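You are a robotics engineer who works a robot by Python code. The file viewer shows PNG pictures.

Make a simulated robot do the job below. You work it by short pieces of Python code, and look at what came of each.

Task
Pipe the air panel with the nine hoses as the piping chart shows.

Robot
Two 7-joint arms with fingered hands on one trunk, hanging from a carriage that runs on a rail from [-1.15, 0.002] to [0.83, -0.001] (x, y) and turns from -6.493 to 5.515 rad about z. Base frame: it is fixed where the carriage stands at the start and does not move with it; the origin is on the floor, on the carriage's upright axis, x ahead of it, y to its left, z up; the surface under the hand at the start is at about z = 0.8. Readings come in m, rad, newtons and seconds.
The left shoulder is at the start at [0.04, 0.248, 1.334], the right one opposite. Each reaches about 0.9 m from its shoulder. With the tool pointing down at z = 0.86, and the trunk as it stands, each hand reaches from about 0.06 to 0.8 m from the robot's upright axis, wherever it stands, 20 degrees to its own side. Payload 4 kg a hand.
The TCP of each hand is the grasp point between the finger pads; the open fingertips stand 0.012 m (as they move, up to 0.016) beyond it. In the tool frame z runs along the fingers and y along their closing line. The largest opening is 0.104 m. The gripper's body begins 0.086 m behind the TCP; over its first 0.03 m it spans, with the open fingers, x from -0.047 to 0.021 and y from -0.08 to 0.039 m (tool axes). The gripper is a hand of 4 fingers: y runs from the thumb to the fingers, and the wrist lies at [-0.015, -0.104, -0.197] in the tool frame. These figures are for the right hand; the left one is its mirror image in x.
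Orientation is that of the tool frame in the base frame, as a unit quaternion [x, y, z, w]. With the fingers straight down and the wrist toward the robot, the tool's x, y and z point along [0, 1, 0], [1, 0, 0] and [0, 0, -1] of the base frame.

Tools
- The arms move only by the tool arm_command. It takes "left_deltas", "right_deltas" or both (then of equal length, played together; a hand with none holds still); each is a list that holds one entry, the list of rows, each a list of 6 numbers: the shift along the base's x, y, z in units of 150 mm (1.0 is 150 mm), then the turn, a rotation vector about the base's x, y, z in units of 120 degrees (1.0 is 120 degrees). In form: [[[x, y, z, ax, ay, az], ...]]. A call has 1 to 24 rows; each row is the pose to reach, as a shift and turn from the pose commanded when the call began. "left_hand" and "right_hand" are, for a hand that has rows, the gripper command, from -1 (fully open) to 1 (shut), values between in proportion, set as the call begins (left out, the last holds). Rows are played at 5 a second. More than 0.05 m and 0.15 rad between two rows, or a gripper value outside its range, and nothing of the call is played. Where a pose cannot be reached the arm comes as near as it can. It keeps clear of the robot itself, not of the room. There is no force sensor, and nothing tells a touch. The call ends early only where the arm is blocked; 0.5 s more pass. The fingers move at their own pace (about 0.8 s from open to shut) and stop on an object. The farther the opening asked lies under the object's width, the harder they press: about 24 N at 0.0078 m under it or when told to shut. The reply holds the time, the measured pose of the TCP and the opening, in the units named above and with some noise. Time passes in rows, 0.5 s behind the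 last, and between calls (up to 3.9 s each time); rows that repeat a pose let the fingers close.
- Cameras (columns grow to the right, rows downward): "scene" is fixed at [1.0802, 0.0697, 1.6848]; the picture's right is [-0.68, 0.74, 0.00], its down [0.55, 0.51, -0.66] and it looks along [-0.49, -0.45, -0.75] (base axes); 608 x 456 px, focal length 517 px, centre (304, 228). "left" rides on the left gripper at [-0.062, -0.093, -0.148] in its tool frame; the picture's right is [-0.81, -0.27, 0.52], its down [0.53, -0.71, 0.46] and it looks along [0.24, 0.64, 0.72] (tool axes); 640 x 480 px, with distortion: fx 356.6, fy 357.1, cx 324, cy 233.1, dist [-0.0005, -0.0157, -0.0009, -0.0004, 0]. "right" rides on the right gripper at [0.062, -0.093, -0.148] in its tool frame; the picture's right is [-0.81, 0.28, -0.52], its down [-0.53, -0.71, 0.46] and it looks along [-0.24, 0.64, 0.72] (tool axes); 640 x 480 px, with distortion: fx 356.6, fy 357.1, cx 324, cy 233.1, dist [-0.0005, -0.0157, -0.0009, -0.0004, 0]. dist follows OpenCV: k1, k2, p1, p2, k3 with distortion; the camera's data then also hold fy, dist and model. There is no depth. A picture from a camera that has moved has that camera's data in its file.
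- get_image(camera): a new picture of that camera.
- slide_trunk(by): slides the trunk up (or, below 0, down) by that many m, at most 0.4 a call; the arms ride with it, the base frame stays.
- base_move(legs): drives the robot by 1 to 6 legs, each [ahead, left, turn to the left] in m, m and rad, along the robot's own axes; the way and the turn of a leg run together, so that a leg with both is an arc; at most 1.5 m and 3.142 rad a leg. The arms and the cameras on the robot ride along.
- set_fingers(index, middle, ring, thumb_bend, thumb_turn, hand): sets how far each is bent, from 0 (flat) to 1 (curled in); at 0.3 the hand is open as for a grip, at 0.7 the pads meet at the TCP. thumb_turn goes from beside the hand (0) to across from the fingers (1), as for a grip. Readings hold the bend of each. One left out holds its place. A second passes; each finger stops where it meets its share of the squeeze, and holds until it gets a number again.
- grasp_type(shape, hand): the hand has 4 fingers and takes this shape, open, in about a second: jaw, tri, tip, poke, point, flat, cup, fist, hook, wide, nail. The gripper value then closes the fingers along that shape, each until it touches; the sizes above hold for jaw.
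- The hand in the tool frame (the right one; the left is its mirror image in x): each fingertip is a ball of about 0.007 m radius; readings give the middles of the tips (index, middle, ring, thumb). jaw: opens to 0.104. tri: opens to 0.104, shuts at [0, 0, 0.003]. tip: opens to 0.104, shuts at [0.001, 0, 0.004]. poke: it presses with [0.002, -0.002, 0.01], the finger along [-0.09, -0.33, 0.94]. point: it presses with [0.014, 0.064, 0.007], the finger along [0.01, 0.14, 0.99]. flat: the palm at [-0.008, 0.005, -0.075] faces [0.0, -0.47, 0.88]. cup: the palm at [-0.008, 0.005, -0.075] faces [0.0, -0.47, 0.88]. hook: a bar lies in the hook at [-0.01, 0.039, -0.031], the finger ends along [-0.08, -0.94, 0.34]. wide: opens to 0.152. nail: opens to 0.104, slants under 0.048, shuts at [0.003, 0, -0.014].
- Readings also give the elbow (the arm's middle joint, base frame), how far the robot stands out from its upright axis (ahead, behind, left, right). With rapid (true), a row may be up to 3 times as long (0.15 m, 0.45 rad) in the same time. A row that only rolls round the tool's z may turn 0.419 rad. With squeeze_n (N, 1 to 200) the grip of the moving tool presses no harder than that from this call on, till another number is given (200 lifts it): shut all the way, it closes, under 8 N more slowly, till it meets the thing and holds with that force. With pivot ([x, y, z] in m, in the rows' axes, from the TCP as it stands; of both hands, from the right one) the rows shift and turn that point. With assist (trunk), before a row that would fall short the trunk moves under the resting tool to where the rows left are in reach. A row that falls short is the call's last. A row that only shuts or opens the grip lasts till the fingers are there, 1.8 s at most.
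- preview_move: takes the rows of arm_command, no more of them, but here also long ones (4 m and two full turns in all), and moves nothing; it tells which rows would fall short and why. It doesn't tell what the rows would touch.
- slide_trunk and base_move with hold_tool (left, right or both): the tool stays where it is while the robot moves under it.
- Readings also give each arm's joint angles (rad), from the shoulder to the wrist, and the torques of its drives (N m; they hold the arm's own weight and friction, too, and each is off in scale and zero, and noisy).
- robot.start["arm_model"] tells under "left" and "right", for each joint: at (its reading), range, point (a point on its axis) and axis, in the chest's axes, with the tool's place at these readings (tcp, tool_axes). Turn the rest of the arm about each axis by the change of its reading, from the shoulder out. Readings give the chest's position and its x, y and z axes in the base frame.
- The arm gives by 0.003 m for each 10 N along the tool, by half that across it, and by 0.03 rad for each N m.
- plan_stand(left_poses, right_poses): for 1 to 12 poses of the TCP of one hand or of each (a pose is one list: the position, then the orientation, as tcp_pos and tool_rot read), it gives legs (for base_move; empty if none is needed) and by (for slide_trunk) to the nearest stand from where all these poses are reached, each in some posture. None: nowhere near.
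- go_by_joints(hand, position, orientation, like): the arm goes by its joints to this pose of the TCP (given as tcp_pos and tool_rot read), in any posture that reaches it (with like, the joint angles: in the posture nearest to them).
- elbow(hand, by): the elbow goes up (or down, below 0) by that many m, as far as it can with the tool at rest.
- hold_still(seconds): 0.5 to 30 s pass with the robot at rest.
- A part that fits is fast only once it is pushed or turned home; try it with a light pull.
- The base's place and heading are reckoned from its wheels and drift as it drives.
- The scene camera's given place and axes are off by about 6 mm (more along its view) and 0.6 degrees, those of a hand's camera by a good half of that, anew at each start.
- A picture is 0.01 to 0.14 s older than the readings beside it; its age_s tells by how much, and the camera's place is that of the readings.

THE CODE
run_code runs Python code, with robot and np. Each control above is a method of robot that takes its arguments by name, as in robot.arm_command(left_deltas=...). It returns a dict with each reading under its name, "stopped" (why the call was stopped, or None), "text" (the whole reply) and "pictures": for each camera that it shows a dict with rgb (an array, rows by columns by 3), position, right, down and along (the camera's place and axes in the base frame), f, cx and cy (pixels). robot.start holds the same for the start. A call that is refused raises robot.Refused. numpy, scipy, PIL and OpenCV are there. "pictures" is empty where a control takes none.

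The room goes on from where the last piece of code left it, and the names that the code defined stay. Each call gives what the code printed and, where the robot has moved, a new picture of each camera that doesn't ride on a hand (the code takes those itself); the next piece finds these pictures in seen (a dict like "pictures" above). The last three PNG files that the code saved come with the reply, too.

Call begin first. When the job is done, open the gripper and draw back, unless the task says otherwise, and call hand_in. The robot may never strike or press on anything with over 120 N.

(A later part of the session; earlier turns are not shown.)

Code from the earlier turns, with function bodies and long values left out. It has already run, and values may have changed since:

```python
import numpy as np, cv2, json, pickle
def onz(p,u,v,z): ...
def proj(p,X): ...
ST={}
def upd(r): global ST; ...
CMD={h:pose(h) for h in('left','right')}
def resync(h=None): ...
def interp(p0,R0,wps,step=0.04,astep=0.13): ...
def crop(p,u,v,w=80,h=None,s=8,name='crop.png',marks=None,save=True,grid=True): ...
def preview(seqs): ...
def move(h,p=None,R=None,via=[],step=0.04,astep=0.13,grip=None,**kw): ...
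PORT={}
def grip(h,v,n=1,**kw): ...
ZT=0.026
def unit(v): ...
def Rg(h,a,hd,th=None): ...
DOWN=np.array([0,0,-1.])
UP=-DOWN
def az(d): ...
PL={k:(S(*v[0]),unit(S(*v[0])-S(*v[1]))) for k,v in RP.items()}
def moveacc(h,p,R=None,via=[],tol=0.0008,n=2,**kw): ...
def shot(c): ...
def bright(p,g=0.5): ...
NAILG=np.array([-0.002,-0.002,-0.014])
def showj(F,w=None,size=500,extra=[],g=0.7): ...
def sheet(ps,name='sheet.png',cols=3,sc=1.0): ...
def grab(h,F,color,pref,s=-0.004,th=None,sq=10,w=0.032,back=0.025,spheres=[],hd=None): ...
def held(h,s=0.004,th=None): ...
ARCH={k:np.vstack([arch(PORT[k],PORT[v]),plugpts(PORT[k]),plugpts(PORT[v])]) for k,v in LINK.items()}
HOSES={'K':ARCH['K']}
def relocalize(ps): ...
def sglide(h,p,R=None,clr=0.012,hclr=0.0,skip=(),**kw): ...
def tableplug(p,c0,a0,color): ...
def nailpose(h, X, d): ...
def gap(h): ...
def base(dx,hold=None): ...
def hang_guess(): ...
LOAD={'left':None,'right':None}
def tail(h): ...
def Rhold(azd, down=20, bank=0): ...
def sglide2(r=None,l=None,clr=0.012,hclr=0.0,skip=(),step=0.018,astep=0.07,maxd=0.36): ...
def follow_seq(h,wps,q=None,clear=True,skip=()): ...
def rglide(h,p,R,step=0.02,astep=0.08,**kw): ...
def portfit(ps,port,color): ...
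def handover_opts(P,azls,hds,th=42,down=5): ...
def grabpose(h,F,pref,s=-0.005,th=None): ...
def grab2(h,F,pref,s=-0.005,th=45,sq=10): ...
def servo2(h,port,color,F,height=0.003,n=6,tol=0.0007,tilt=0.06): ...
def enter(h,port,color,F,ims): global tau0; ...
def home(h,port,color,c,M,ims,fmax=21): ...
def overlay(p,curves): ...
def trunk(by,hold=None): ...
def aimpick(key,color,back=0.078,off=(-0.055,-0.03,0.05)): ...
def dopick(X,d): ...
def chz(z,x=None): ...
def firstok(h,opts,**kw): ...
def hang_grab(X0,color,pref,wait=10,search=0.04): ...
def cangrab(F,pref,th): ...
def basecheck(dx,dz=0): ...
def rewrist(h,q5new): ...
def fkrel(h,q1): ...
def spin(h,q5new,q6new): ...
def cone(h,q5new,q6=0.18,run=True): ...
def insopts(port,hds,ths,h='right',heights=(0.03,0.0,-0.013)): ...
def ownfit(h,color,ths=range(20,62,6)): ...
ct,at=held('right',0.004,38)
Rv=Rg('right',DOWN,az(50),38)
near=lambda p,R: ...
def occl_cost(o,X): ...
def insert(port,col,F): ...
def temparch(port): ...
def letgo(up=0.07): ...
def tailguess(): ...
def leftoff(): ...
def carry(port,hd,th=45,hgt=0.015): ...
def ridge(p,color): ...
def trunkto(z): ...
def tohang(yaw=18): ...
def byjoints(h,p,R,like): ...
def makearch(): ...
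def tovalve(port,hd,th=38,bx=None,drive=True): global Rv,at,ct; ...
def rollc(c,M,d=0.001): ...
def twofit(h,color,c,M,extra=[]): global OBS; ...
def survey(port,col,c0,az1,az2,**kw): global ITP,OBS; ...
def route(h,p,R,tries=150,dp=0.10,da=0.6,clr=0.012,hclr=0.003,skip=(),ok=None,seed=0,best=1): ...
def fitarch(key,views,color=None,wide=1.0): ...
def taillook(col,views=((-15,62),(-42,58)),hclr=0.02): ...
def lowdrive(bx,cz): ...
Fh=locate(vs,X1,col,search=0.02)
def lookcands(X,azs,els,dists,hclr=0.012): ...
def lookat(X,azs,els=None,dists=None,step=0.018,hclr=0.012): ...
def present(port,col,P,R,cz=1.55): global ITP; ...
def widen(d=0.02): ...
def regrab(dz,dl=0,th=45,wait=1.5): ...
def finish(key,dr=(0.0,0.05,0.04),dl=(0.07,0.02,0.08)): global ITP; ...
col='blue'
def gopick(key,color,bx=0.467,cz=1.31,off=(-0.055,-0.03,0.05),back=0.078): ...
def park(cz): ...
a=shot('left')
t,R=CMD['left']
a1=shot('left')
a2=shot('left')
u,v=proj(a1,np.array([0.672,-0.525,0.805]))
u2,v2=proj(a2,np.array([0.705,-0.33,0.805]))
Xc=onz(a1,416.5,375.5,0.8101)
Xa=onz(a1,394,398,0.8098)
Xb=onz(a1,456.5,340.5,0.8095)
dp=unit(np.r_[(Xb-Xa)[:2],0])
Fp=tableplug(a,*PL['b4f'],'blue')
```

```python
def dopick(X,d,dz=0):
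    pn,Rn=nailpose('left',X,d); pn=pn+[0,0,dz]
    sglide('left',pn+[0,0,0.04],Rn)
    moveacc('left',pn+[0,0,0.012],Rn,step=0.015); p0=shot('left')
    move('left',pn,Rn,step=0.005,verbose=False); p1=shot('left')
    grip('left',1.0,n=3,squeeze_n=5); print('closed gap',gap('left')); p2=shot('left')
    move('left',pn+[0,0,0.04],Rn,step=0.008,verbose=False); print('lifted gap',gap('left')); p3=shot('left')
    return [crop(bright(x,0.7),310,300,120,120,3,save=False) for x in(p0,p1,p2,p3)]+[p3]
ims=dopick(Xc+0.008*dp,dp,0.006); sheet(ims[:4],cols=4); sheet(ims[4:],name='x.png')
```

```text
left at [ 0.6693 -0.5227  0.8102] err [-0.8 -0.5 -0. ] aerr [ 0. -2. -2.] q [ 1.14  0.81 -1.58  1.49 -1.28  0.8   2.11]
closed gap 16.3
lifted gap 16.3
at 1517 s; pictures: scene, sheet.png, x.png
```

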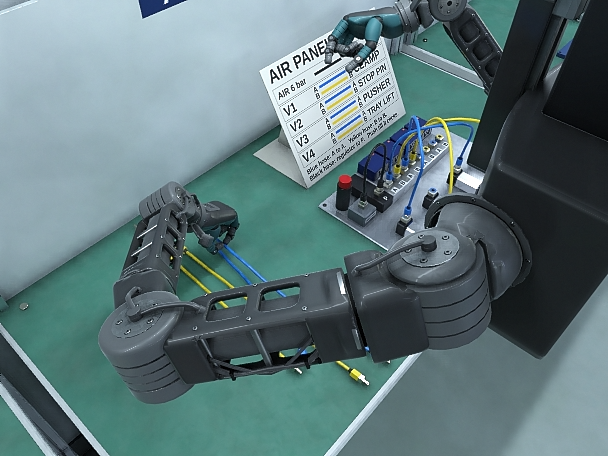

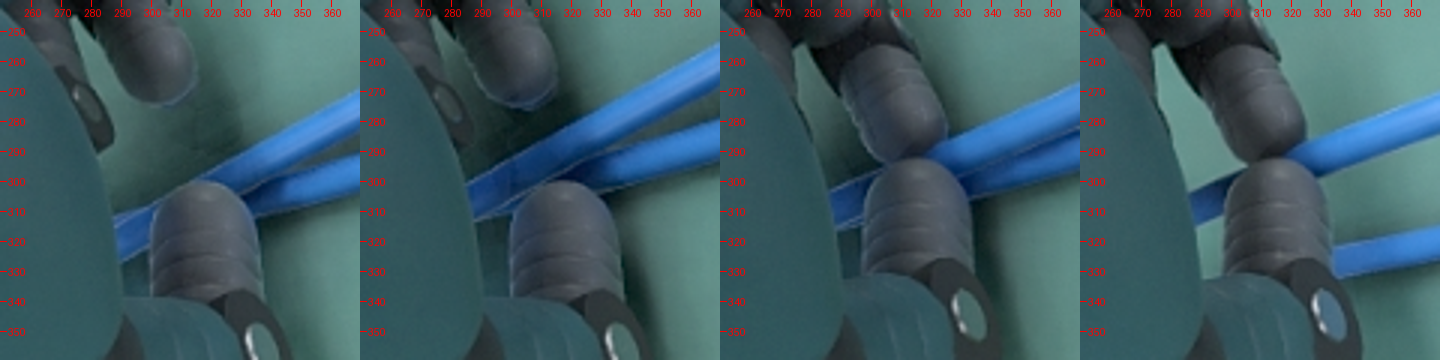

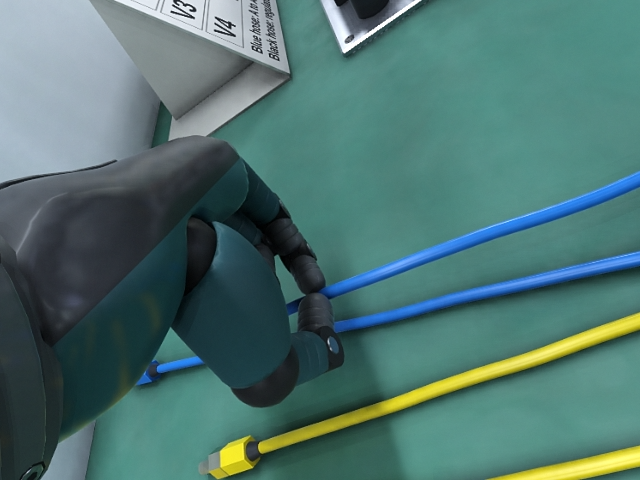

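```python
def liftoff(x=0.64):
    t,R=CMD['left']; sglide('left',[t[0]+0.3*(x-t[0]),t[1]+0.02,t[2]+0.10],None,step=0.012); print(gap('left'))
    LOAD['left']=tail('left'); cz=ST['chest position'][2]
    sglide('left',[x,-0.48,cz-0.245],None,step=0.015); print(gap('left'),ST['left_joint angles'],ST['left_elbow'])
    if ST['left_elbow'][2]>cz-0.08: upd(robot.elbow(hand='left',by=-0.1)); resync(); print(ST['left_joint angles'],ST['left_elbow'])
    m=basecheck(0,1.52-cz); assert m.min()>0.03,m
    trunk(1.52-cz); print(gap('left'),CMD['left'][0],ST['left_elbow'])
    if abs(ST['chest position'][0]-0.47)>0.04: base(0.47-ST['chest position'][0])
liftoff(0.63); tohang(18)
Fh=hang_grab(hang_guess(),col,-60,wait=9)
sheet(showj(Fh,w=90,size=450)+[v.p for v in Fh['views']],cols=4); print(ST['right_joint angles'])
```

```text
16.3
16.3 [1.424, 0.941, -1.529, 1.892, -1.325, 0.97, 2.532] [0.9986, -0.2452, 1.2099]
[0.939, 0.833, -0.939, 1.89, -1.581, 1.267, 2.567] [0.9798, -0.2338, 1.1124]
Traceback (most recent call last):
  File "code212", line 9, in <module>
    liftoff(0.63); tohang(18)
    ~~~~~~~^^^^^^
  File "code212", line 6, in liftoff
    m=basecheck(0,1.52-cz); assert m.min()>0.03,m
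                                   ^^^^^^^^^^^^
AssertionError: [0.101 0.03 ]
at 1523 s; pictures: scene
```

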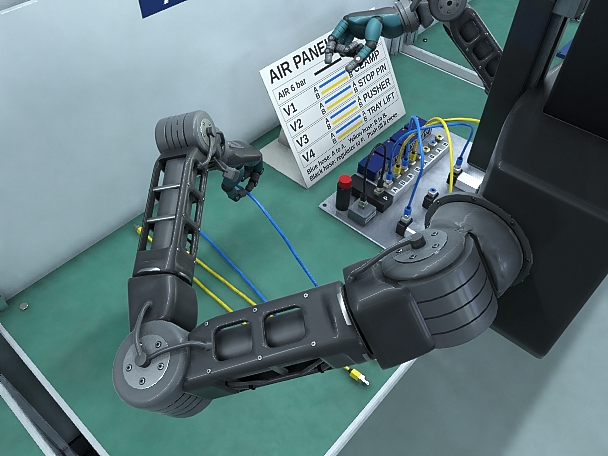

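```python
trunk(1.52-ST['chest position'][2]); print(gap('left'),CMD['left'][0],ST['left_elbow'])
tohang(18)
Fh=hang_grab(hang_guess(),col,-60,wait=9)
sheet(showj(Fh,w=90,size=450)+[v.p for v in Fh['views']],cols=4); print(ST['right_joint angles'])
```

```text
trunk [0.502, -0.0001, 1.5194] None
16.3 [ 0.6289 -0.4799  1.2725] [0.9747, -0.2362, 1.3927]
route left 19 [0.067 0.311 0.205 0.104] [ 0.73  0.68 -1.45  2.27 -0.87 -1.81  1.47]
16.6 [-0.098, 0.264, -0.709, 2.271, -1.293, -1.11, 1.11] [0.8155, -0.0284, 1.1997]
route right 0 [0.119 0.065 0.144 0.239] [ 0.1   0.41 -0.56  1.55  1.06 -0.52  0.33]
first [ 0.567  -0.4932  0.9404] 0.74
route right 0 [0.123 0.052 0.117 0.053] [-0.37 -0.29 -0.47  1.56 -1.36 -0.69  2.27]
locate [ 0.5667 -0.4933  0.9403] [ 0.008 -0.025 -1.   ] corner az 58 col [0.74, 0.78] res 0.1 [np.float64(0.13), np.float64(0.143)]
[0.009, 0.148, -0.998, 1.569, -0.918, -1.183, 2.541]
at 1567 s; pictures: scene, sheet.png
```

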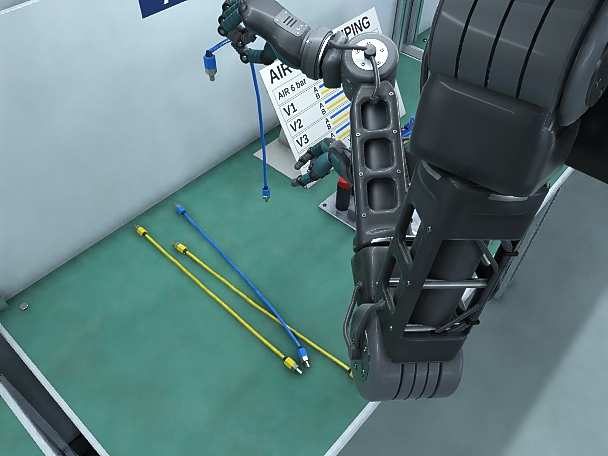

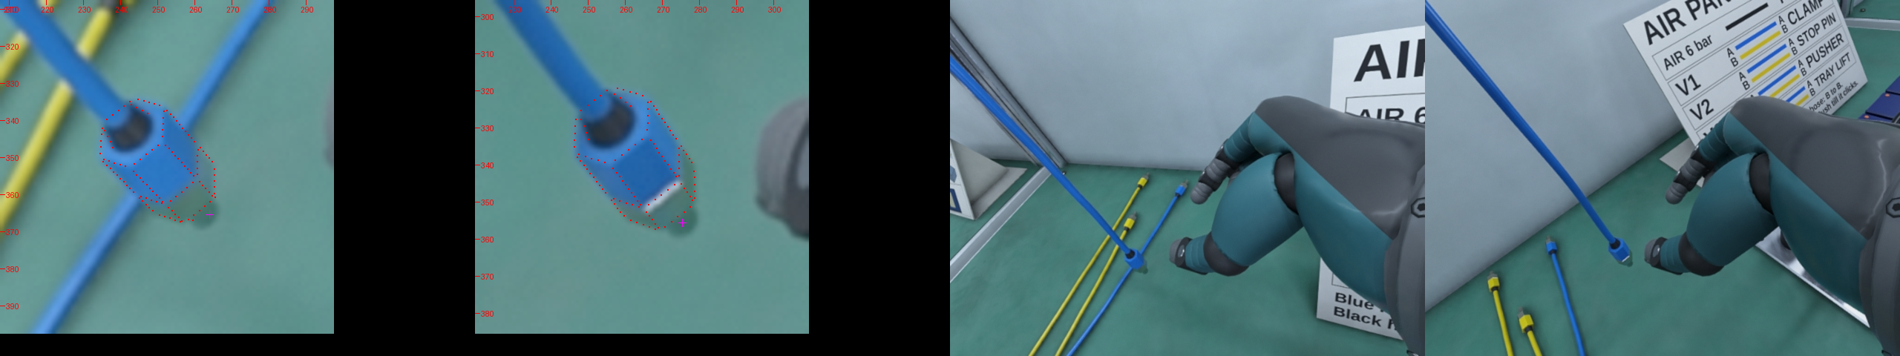

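```python
assert cangrab(Fh,-60,45)
ims=grab('right',Fh,col,-60,s=-0.004,th=45); sheet(ims); print(ST['right_joint angles'])
```

```text
45 -62 (array([ 0.14, -0.15, -0.9 ,  1.05, -1.04, -1.13,  2.71]), array([0.121, 0.083, 0.124, 0.251])) True 
grab shift [ 0.8 -0.2  0. ] col 0.68 [np.float64(0.147)]
closed 0.0054 [0.0026 0.0099 0.0051] [-0.0009 -0.0141  0.0029] gap 24.4
[0.272, -0.077, -1.131, 1.038, -0.829, -1.241, 2.813]
at 1574 s; pictures: scene, sheet.png
```

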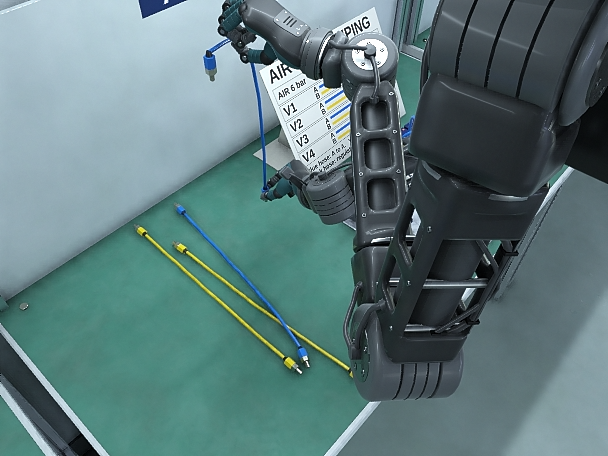

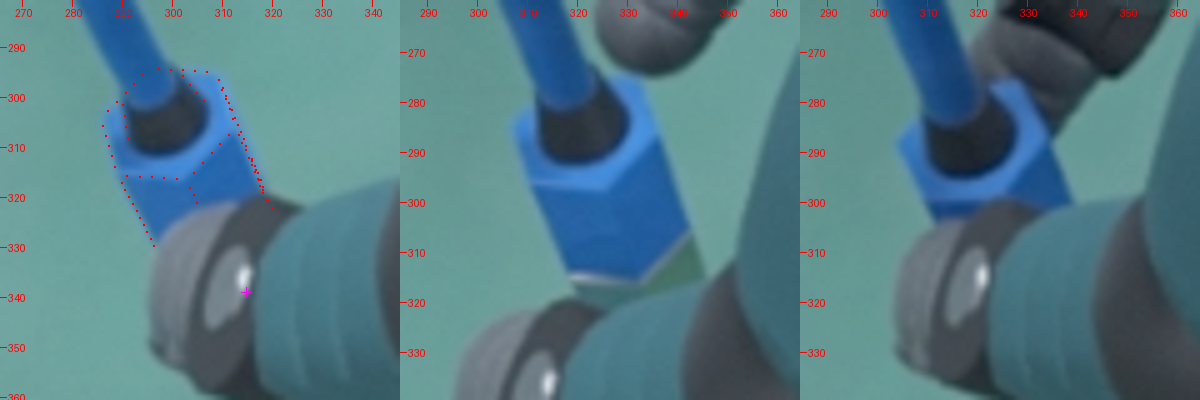

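```python
def tovalve(port,hd,th=38,bx=None,drive=True,L1=(0.23,0.02,0.34),L2=(0.18,0.10,0.30)):
    global ct,at,Rv
    P=PORT[port]; bx=P[0]+0.05 if bx is None else bx
    ct,at=held('right',0.004,th); Rv=Rg('right',DOWN,az(hd),th)
    if drive:
        sglide2(r=([0.50,-0.47,1.14],None),l=([0.70,-0.43,1.22],None))
        dx=bx-ST['chest position'][0]; m=basecheck(dx); print(m); assert m[0]>0.02 and m[1]>0.012
        base(dx); print(gap('left'),gap('right'),CMD['left'][0],CMD['right'][0])
    near=lambda p,R: np.linalg.norm(p-CMD['left'][0])<0.33
    sglide('left',P+L1,Rhold(210,28),step=0.018,astep=0.08,hclr=0.012)
    rglide('right',P+[0.0,-0.06,0.25],Rv,step=0.015,astep=0.07,ok=near,dp=0.06); print(gap('right'),ST['right_joint angles'])
    v0=[shot('left'),shot('right'),shot('scene')]
    p=P+[0,0,0.05+ZT]-Rv.apply(ct)
    sglide2(r=(p+[-0.005,-0.03,0.04],Rv),l=(P+L2,Rhold(215,30)),hclr=0.005)
    sglide('right',p,Rv,step=0.012)
    a=shot('left'); b=shot('right'); relocalize([a,b]); print(gap('right'),ST['right_joint angles'],ST['left_joint angles'])
    ks=[k for k in HOSES if k[0]=='V']; vs=v0+[a,b]
    for k in ks: fitarch(k,vs,wide=2)
    sheet([overlay(x,[HOSES[k] for k in ks]) for x in vs],cols=3,name='pre.png')
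    return PORT[port]+[0,0,0.016+ZT]
makearch(); port='V3A'; c0=tovalve(port,38)
```

```text
route right 0 [0.132 0.097 0.037 0.41 ] [ 0.25  0.57 -1.    1.97 -0.13 -0.82  1.85]
22.9 [0.461, 0.656, -1.243, 1.963, -0.173, -0.846, 2.098]
route left 0 [0.164 0.333 0.063 0.05 ] [-0.5   0.72 -0.07  2.35  0.25 -0.51  1.62]
15.8 23.1 [-0.497, 0.74, -0.072, 2.358, 0.232, -0.513, 1.646] [0.9692, 0.0557, 1.2929]
moved [0.164 0.159 0.189] gaps 15.8 22.5
[0.161 0.138]
base [0.1999, -0.0016, 1.5215] [0.2016, -0.0024, -1.57]
15.8 22.5 [ 0.3923 -0.4324  1.2213] [ 0.1908 -0.4696  1.139 ]
route right 0 [0.198 0.131 0.21  0.045] [ 1.67  0.57 -2.52  1.77  0.97  0.23  1.31]
23.1 [1.663, 0.585, -2.503, 1.768, 0.92, 0.216, 1.353]
moved [0.093 0.052 0.238] gaps 15.8 23.1
reloc 21 [ 1.1 -1.1 -0.3] rms 0.27
reloc 21 [ 0.  0. -0.] rms 0.27
23.1 [1.107, 0.545, -2.278, 1.417, 0.883, 0.258, 1.089] [-1.119, 0.222, -0.157, 2.449, -0.199, -0.161, 1.398]
V1A [-46.  20.   2.  13. -12.  39.] 1496
V1B [-26.   4.   3.  -3. -10.  -3.] 1409
V2A [ -6.  -5.  17.  -4. -13.  -0.] 1064
V2B [  4.   4.  -3.   2. -14.   1.] 1180
at 1602 s; pictures: scene, pre.png
```

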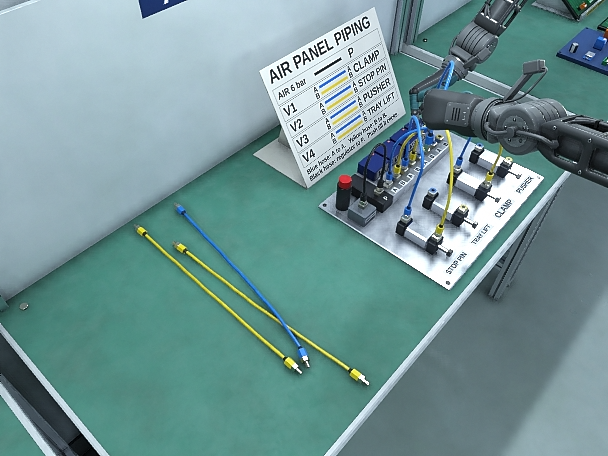

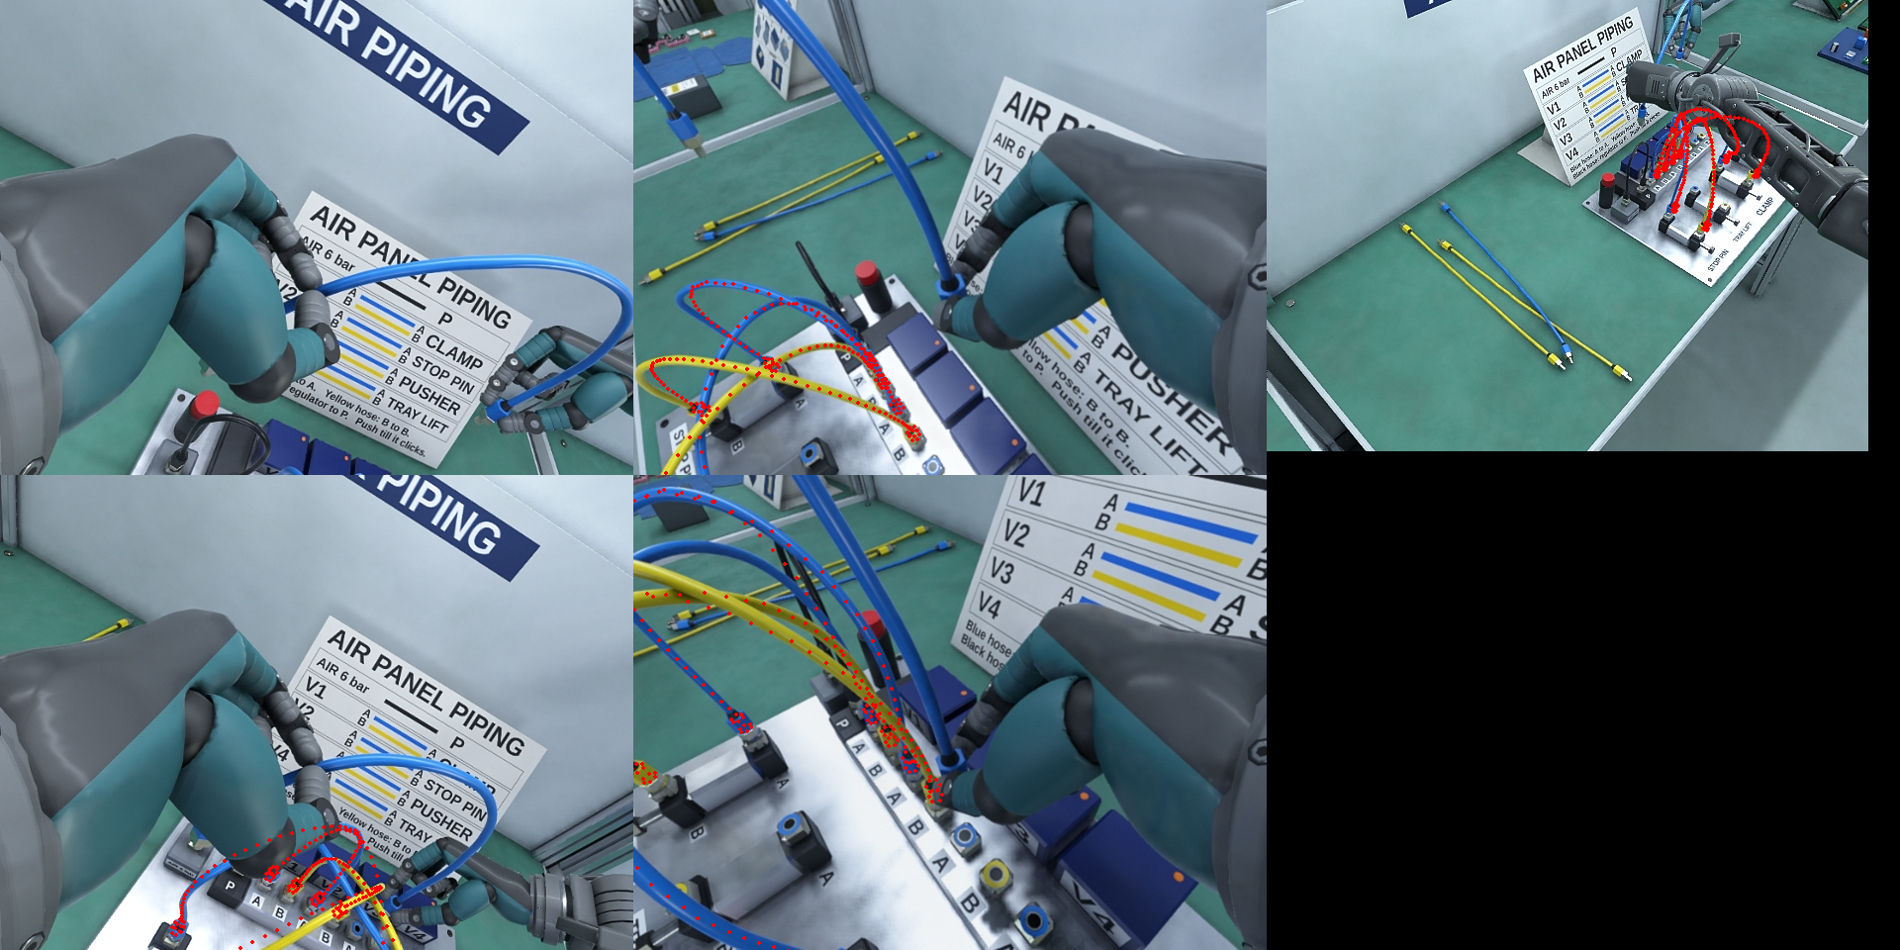

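```python
def setarch(key,x):
    H0=ARCH[key]; n=49; H=H0[:n]; s=np.linspace(0,1,n); u=unit(np.r_[(H[-1]-H[0])[:2],0]); w=np.cross(UP,u); hz=np.sin(np.pi*s); x=np.array(x)*1e-3
    HOSES[key]=np.vstack([H+np.outer(hz*x[0]+np.sin(2*np.pi*s)*x[1],w)+np.outer(hz*x[2]+np.sin(2*np.pi*s)*x[3],u)+np.outer(hz**2*x[4]+np.sin(2*np.pi*s)*x[5],UP),H0[n:]])
setarch('V1A',[-45,20,-22,5,-18,-5])
upd(robot.elbow(hand='left',by=0.12)); resync('left'); print(ST['left_joint angles'],ST['left_elbow'],gap('left'))
X=PORT[port]+[0,0,0.015]
for azs in ([45],[55],[65],[75],[85],[95],[105]):
    cs=lookcands(X,azs,(30,38,46),(0.31,0.34,0.37,0.40))
    print(azs,len(cs),[(round(c_[0],2),c_[1].round(2).tolist(),c_[3][1:3],float(c_[3][5]),float(c_[3][6])) for c_ in cs[:2]])
```

```text
[-0.438, 1.148, -0.948, 2.454, -1.129, -0.969, 2.899] [0.7328, 0.0103, 1.3721] 15.8
[45] 21 [(np.float64(5.79), [0.27, -0.33, 1.09], (46, 0.4), 0.0, 0.019), (np.float64(5.86), [0.25, -0.31, 1.08], (46, 0.4), 0.0, 0.014)]
[55] 38 [(np.float64(3.55), [0.27, -0.2, 0.91], (30, 0.37), 0.0, 0.021), (np.float64(3.62), [0.23, -0.25, 0.92], (46, 0.31), 0.0, 0.022)]
[65] 66 [(np.float64(2.5), [0.27, -0.17, 0.93], (30, 0.4), 0.0, 0.035), (np.float64(2.66), [0.26, -0.2, 0.94], (38, 0.37), 0.0, 0.024)]
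[75] 128 [(np.float64(1.44), [0.26, -0.17, 0.94], (30, 0.4), 0.0, 0.049), (np.float64(1.59), [0.28, -0.2, 0.93], (30, 0.37), 0.0, 0.022)]
[85] 205 [(np.float64(1.45), [0.22, -0.18, 0.93], (30, 0.37), 0.18, 0.06), (np.float64(1.56), [0.25, -0.18, 0.94], (30, 0.37), 0.18, 0.06)]
[95] 201 [(np.float64(1.75), [0.22, -0.21, 0.95], (38, 0.34), 0.0, 0.036), (np.float64(1.79), [0.21, -0.21, 0.99], (38, 0.37), 0.0, 0.018)]
[105] 140 [(np.float64(1.68), [0.19, -0.19, 0.93], (30, 0.34), 0.0, 0.018), (np.float64(1.77), [0.18, -0.17, 0.95], (30, 0.37), 0.0, 0.027)]
at 1604 s; pictures: scene
```

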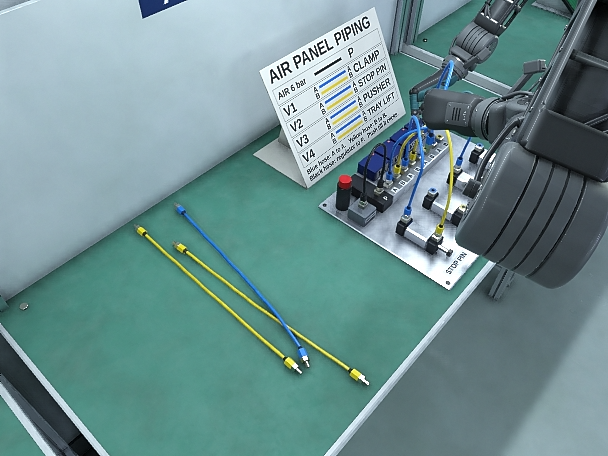

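```python
def overlen(A,B):
    # length of the way from A to B over the plugged hoses that cross it
    u=unit(np.r_[(B-A)[:2],0]); D=np.dot(B-A,u); H=np.vstack([v[:49] for k,v in HOSES.items() if k!='tmp']); s=(H-A)@u; l=np.abs((H-A)@np.cross(UP,u)); m=(l<0.008)&(s>0.005)&(s<D-0.005)
    P=sorted([(0,A[2]),(D,B[2])]+[(a_,z+0.007) for a_,z in zip(s[m],H[m,2])]); hull=[]
    for q in P:
        while len(hull)>1 and (hull[-1][0]-hull[-2][0])*(q[1]-hull[-2][1])-(hull[-1][1]-hull[-2][1])*(q[0]-hull[-2][0])>0: hull.pop()
        hull.append(q)
    return np.linalg.norm(np.diff(np.array(hull),axis=0),axis=1).sum()
def ex(p,R):
    e=R.apply([-1,0,0]); to=unit(np.r_[(CMD['right'][0]-p)[:2],0]); want=unit(UP+0.5*to)
    return 2.5*np.arccos(np.clip(e@want,-1,1))+30*max(0,overlen(CMD['right'][0]+[0,0,0.015],p+R.apply(NAILG))-0.30)
print(overlen(PORT['V2B']+[0,0,0.05],np.array([0.28,-0.228,0.931])),overlen(PORT['V3A']+[0,0,0.05],np.array([0.26,-0.17,0.94])))
rglide('left',[0.28,-0.19,1.10],Rhold(228,28),step=0.018,astep=0.08,hclr=0.012,dp=0.04,da=0.3); print(gap('right'))
sglide('right',c0-Rv.apply(ct),Rv,clr=0.008,step=0.012)
Fj=survey(port,col,c0,[102,98,106],[70,66,75],dists=(0.31,0.34,0.37,0.40))
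```

```text
0.3274264152381836 0.3460743005732116
Traceback (most recent call last):
  File "code217", line 13, in <module>
    rglide('left',[0.28,-0.19,1.10],Rhold(228,28),step=0.018,astep=0.08,hclr=0.012,dp=0.04,da=0.3); print(gap('right'))
    ~~~~~~^^^^^^^^^^^^^^^^^^^^^^^^^^^^^^^^^^^^^^^^^^^^^^^^^^^^^^^^^^^^^^^^^^^^^^^^^^^^^^^^^^^^^^^^
  File "code101", line 26, in rglide
    for w in route(h,p,R,**kw): glide(**{h:w},step=step,astep=astep,verbose=False)
             ~~~~~^^^^^^^^^^^^
  File "code177", line 18, in route
    raise RuntimeError(f'no route {why}')
RuntimeError: no route {'joint': 86, 'ik': 61, 'hose': 3}
at 1604 s; pictures: none, as the robot has not moved
```

```python
for P_ in ([0.28,-0.19,1.10],[0.28,-0.18,1.05],[0.30,-0.17,1.08]):
    for azl,dn in ((195,28),(210,28),(225,28),(210,40),(225,42),(210,15)):
        f=follow_seq('left',[(np.array(P_),Rhold(azl,dn))]); pv=preview({'left':interp(*CMD['left'],[(np.array(P_),Rhold(azl,dn))],0.03,0.12)})
        print(P_,azl,dn,None if f is None else (f[0].round(2),f[1].round(3)),pv[0])
```

```text
[0.28, -0.19, 1.1] 195 28 None True
[0.28, -0.19, 1.1] 210 28 None True
[0.28, -0.19, 1.1] 225 28 (array([-0.56,  0.79, -1.15,  2.2 , -1.51, -1.18,  2.98]), array([0.151, 0.047, 0.226, 0.022])) True
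[0.28, -0.19, 1.1] 210 40 (array([-0.52,  0.94, -1.1 ,  2.36, -1.22, -1.01,  2.62]), array([0.163, 0.056, 0.228, 0.08 ])) True
[0.28, -0.19, 1.1] 225 42 (array([-0.58,  0.75, -1.12,  2.31, -1.27, -1.25,  2.6 ]), array([0.169, 0.061, 0.227, 0.08 ])) True
[0.28, -0.19, 1.1] 210 15 None True
[0.28, -0.18, 1.05] 195 28 None True
[0.28, -0.18, 1.05] 210 28 None False
[0.28, -0.18, 1.05] 225 28 None False
[0.28, -0.18, 1.05] 210 40 (array([-0.52,  0.87, -1.1 ,  2.19, -1.3 , -0.96,  2.74]), array([0.117, 0.042, 0.234, 0.113])) True
[0.28, -0.18, 1.05] 225 42 (array([-0.57,  0.7 , -1.11,  2.15, -1.31, -1.19,  2.72]), array([0.127, 0.045, 0.232, 0.112])) True
[0.28, -0.18, 1.05] 210 15 None True
[0.3, -0.17, 1.08] 195 28 None True
[0.3, -0.17, 1.08] 210 28 None False
[0.3, -0.17, 1.08] 225 28 None False
[0.3, -0.17, 1.08] 210 40 (array([-0.55,  0.99, -1.12,  2.3 , -1.31, -1.01,  2.76]), array([0.149, 0.06 , 0.246, 0.086])) True
[0.3, -0.17, 1.08] 225 42 (array([-0.61,  0.81, -1.13,  2.27, -1.32, -1.24,  2.72]), array([0.158, 0.062, 0.245, 0.084])) True
[0.3, -0.17, 1.08] 210 15 None False
at 1606 s; pictures: scene
```

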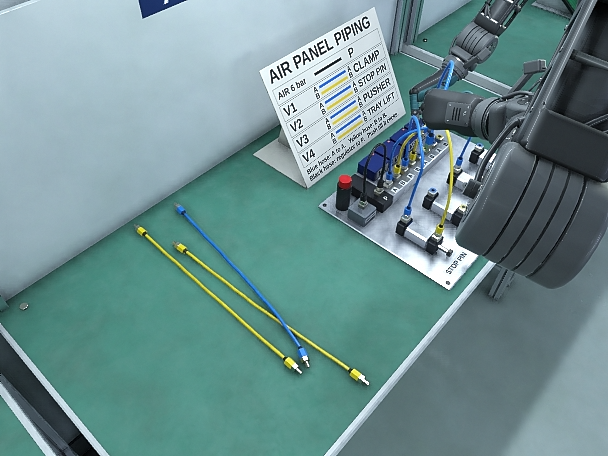

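```python
upd(robot.elbow(hand='left',by=-0.10)); resync('left'); print(ST['left_joint angles'],ST['left_elbow'],gap('left'))
for P_ in ([0.28,-0.19,1.10],[0.28,-0.18,1.07]):
    for azl,dn in ((180,10),(190,10),(200,10),(190,22),(200,22),(215,20)):
        f=follow_seq('left',[(np.array(P_),Rhold(azl,dn))]); pv=preview({'left':interp(*CMD['left'],[(np.array(P_),Rhold(azl,dn))],0.03,0.12)})
        print(P_,azl,dn,None if f is None else (f[0].round(2),f[1].round(3)),pv[0])
```

```text
[-0.963, 0.742, -0.377, 2.456, -1.129, -0.541, 2.606] [0.6559, 0.1476, 1.3553] 15.8
[0.28, -0.19, 1.1] 180 10 (array([-0.96,  0.3 , -0.08,  2.05, -1.07,  0.74,  2.42]), array([0.134, 0.017, 0.221, 0.051])) True
[0.28, -0.19, 1.1] 190 10 None True
[0.28, -0.19, 1.1] 200 10 None True
[0.28, -0.19, 1.1] 190 22 None True
[0.28, -0.19, 1.1] 200 22 None True
[0.28, -0.19, 1.1] 215 20 None False
[0.28, -0.18, 1.07] 180 10 (array([-0.94,  0.17, -0.03,  1.94, -1.14,  0.87,  2.39]), array([0.106, 0.01 , 0.227, 0.02 ])) True
[0.28, -0.18, 1.07] 190 10 (array([-1.01,  0.14, -0.06,  1.95, -0.96,  0.75,  2.21]), array([0.106, 0.014, 0.229, 0.02 ])) True
[0.28, -0.18, 1.07] 200 10 (array([-1.05,  0.26, -0.22,  1.94, -0.43,  0.58,  1.74]), array([0.108, 0.018, 0.231, 0.02 ])) True
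[0.28, -0.18, 1.07] 190 22 None True
[0.28, -0.18, 1.07] 200 22 None True
[0.28, -0.18, 1.07] 215 20 None False
at 1608 s; pictures: scene
```

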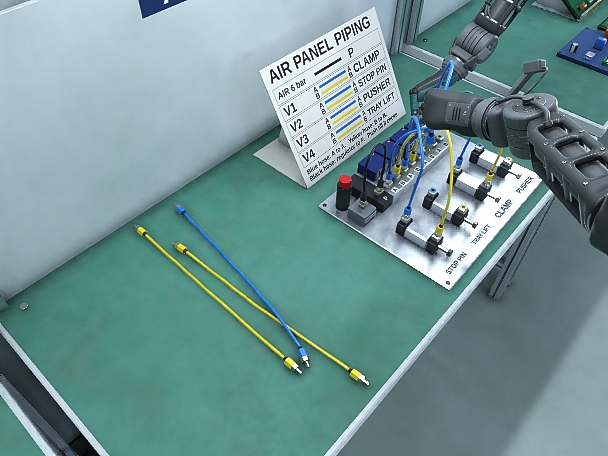

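```python
rglide('left',[0.28,-0.185,1.10],Rhold(180,10),step=0.015,astep=0.07,hclr=0.012,dp=0.03,da=0.2); print(gap('right'),ST['left_joint angles'])
upd(robot.elbow(hand='left',by=0.08)); resync('left'); print(ST['left_joint angles'],ST['left_elbow'],gap('left'))
sglide('right',c0-Rv.apply(ct),Rv,clr=0.008,step=0.012)
Fj=survey(port,col,c0,[102,98,106],[70,66,75],dists=(0.31,0.34,0.37,0.40))
```

```text
route left 0 [0.135 0.02  0.224 0.067] [-0.94  0.53 -0.22  2.05 -0.73  0.57  2.18]
22.7 [-0.983, 0.269, -0.063, 2.046, -1.086, 0.77, 2.417]
[-0.271, 1.119, -1.152, 2.047, 0.841, 0.621, 0.923] [0.7289, -0.0068, 1.3567] 15.8
route left 0 [0.045 0.035 0.198 0.211] [-0.54 -0.19 -0.98  1.04  1.36  1.58  0.25]
look (102, 30, 0.4, (470, 330), -80, np.float64(0.0), np.float64(0.035)) 2.28 [ 0.163 -0.147  0.947]
pnp 12 d [-0.5 -1.5 -0.4 -1.8 -3.2  0.8] rms 0.15
route left 0 [0.019 0.025 0.169 0.335] [-0.29  0.42 -1.28  1.61  1.76  1.36  0.21]
look (75, 38, 0.37, (420, 370), -80, np.float64(0.0), np.float64(0.025)) 1.84 [ 0.246 -0.222  0.967]
pnp 8 d [-0.7  0.1 -0.1 -1.7 -0.6  1. ] rms 0.09
pnp 13 d [ 0.3 -0.9  0.6  2.6 -1.  -1.6] rms 0.12
[ 1.8 -0.5 17.2] [-0.049  0.024 -0.999] [0.109 0.195 0.157] in tool [-0.8 -0.6  5.8] [-0.63 -0.04  0.77] 22.7 15.8
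at 1629 s; pictures: scene, sheet.png
```

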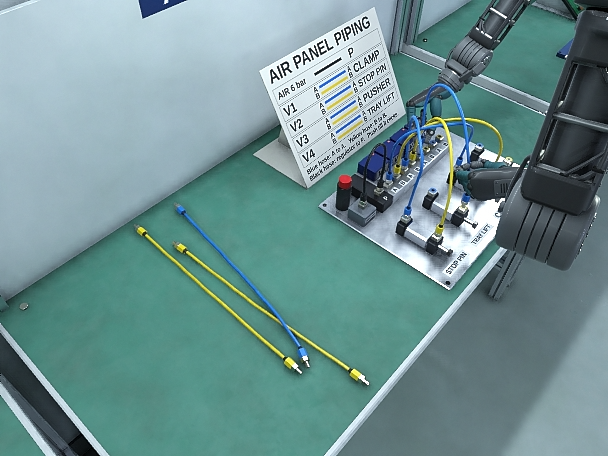

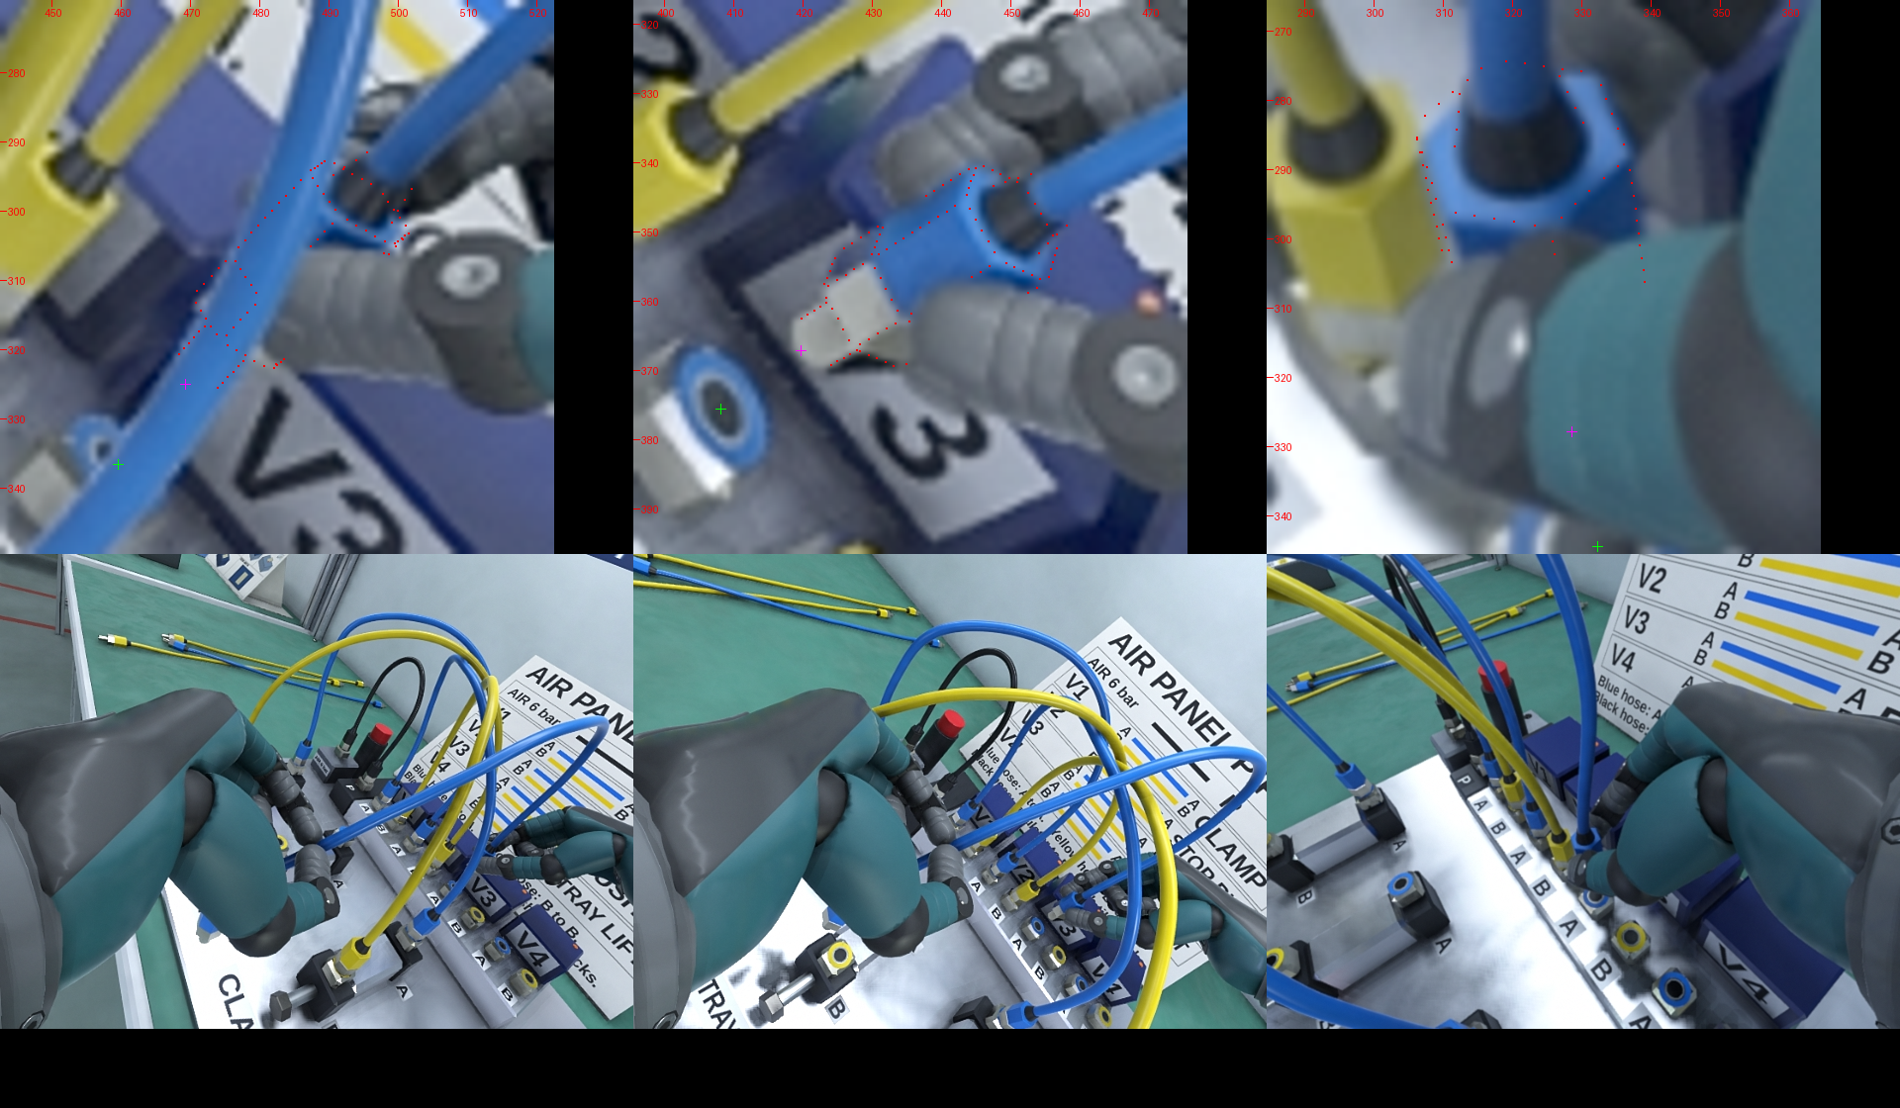

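```python
vs=[v.p for v in Fj['views']]
for k in('V1A','V1B','V2A','V2B'): fitarch(k,vs,wide=2)
sheet([overlay(x,[HOSES[k] for k in('V1A','V1B','V2A','V2B')]) for x in vs],name='pre.png')
for azs in ([55],[62],[88],[93],[110],[116]):
    cs=lookcands(X,azs,(30,38,46),(0.31,0.34,0.37,0.40))
    print(azs,len(cs),[(round(float(c_[0]),2),c_[1].round(2).tolist(),c_[3][1:3],float(c_[3][5]),float(c_[3][6])) for c_ in cs[:2]])
```

```text
V1A [-28.  -3.  -3.  -5. -21.  22.] 557
V1B [-19.  -2.  21.  -8. -13.   8.] 438
V2A [ -5.  -4.  15.  -7. -13.  -5.] 424
V2B [11. -2. -3.  7.  1. -1.] 467
[55] 29 [(3.56, [0.23, -0.25, 0.92], (46, 0.31), 0.0, 0.014), (3.96, [0.25, -0.21, 0.97], (46, 0.37), 0.0, 0.012)]
[62] 56 [(3.27, [0.22, -0.24, 0.92], (46, 0.31), 0.0, 0.032), (3.38, [0.23, -0.26, 0.93], (46, 0.31), 0.0, 0.026)]
[88] 208 [(1.23, [0.21, -0.21, 0.97], (38, 0.37), 0.0, 0.04), (1.37, [0.21, -0.19, 0.99], (38, 0.4), 0.0, 0.044)]
[93] 229 [(1.39, [0.2, -0.19, 0.95], (30, 0.37), 0.0, 0.036), (1.57, [0.21, -0.19, 0.96], (30, 0.37), 0.0, 0.046)]
[110] 125 [(1.74, [0.12, -0.15, 0.94], (30, 0.4), 0.0, 0.028), (1.79, [0.17, -0.16, 0.95], (30, 0.37), 0.0, 0.019)]
[116] 117 [(1.68, [0.09, -0.15, 0.94], (30, 0.4), 0.0, 0.03), (1.86, [0.12, -0.14, 0.94], (30, 0.4), 0.0, 0.04)]
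at 1629 s; pictures: pre.png
```

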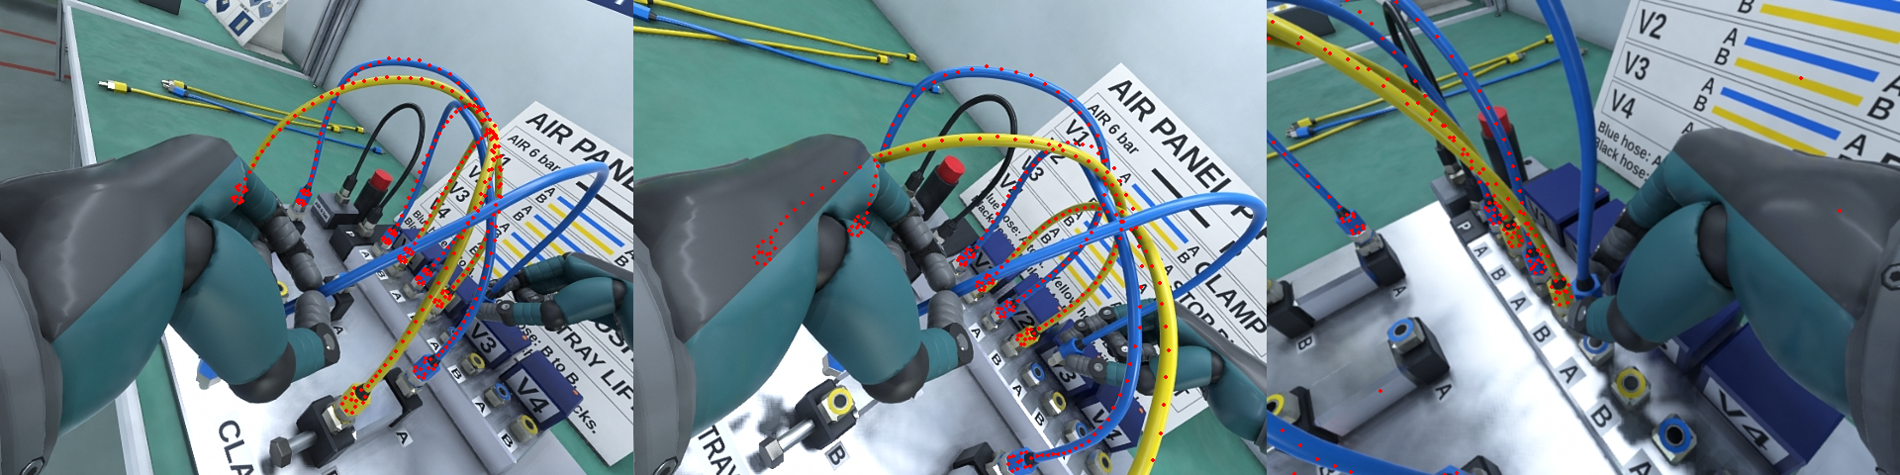

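```python
v75=Fj['views'][1].p
Fj=survey(port,col,c0,[92,90],[64,68],dists=(0.31,0.34,0.37))
```

```text
route left 0 [0.016 0.039 0.166 0.339] [-0.28  0.06 -1.31  1.13  1.63  1.67  0.38]
look (92, 30, 0.37, (420, 370), -80, np.float64(0.0), np.float64(0.039)) 1.4 [ 0.2   -0.194  0.948]
pnp 6 d [-0.4 -0.7  0.1 -0.9 -2.   0.5] rms 0.09
route left 0 [0.019 0.016 0.167 0.426] [-0.3   0.45 -1.26  1.66  1.9   1.27  0.47]
look (68, 38, 0.37, (420, 370), -100, np.float64(0.0), np.float64(0.016)) 2.83 [ 0.254 -0.219  0.954]
pnp 6 d [ 0.6 -1.6  0.6 -4.8 -2.1  1.8] rms 0.06
pnp 14 d [ 0.3 -1.   0.6  2.7 -1.2 -1.6] rms 0.15
[ 1.5 -0.7 16.8] [-0.054  0.021 -0.998] [0.214 0.164 0.152] in tool [-1.2 -0.6  6. ] [-0.64 -0.04  0.77] 22.7 15.8
at 1637 s; pictures: scene, sheet.png
```

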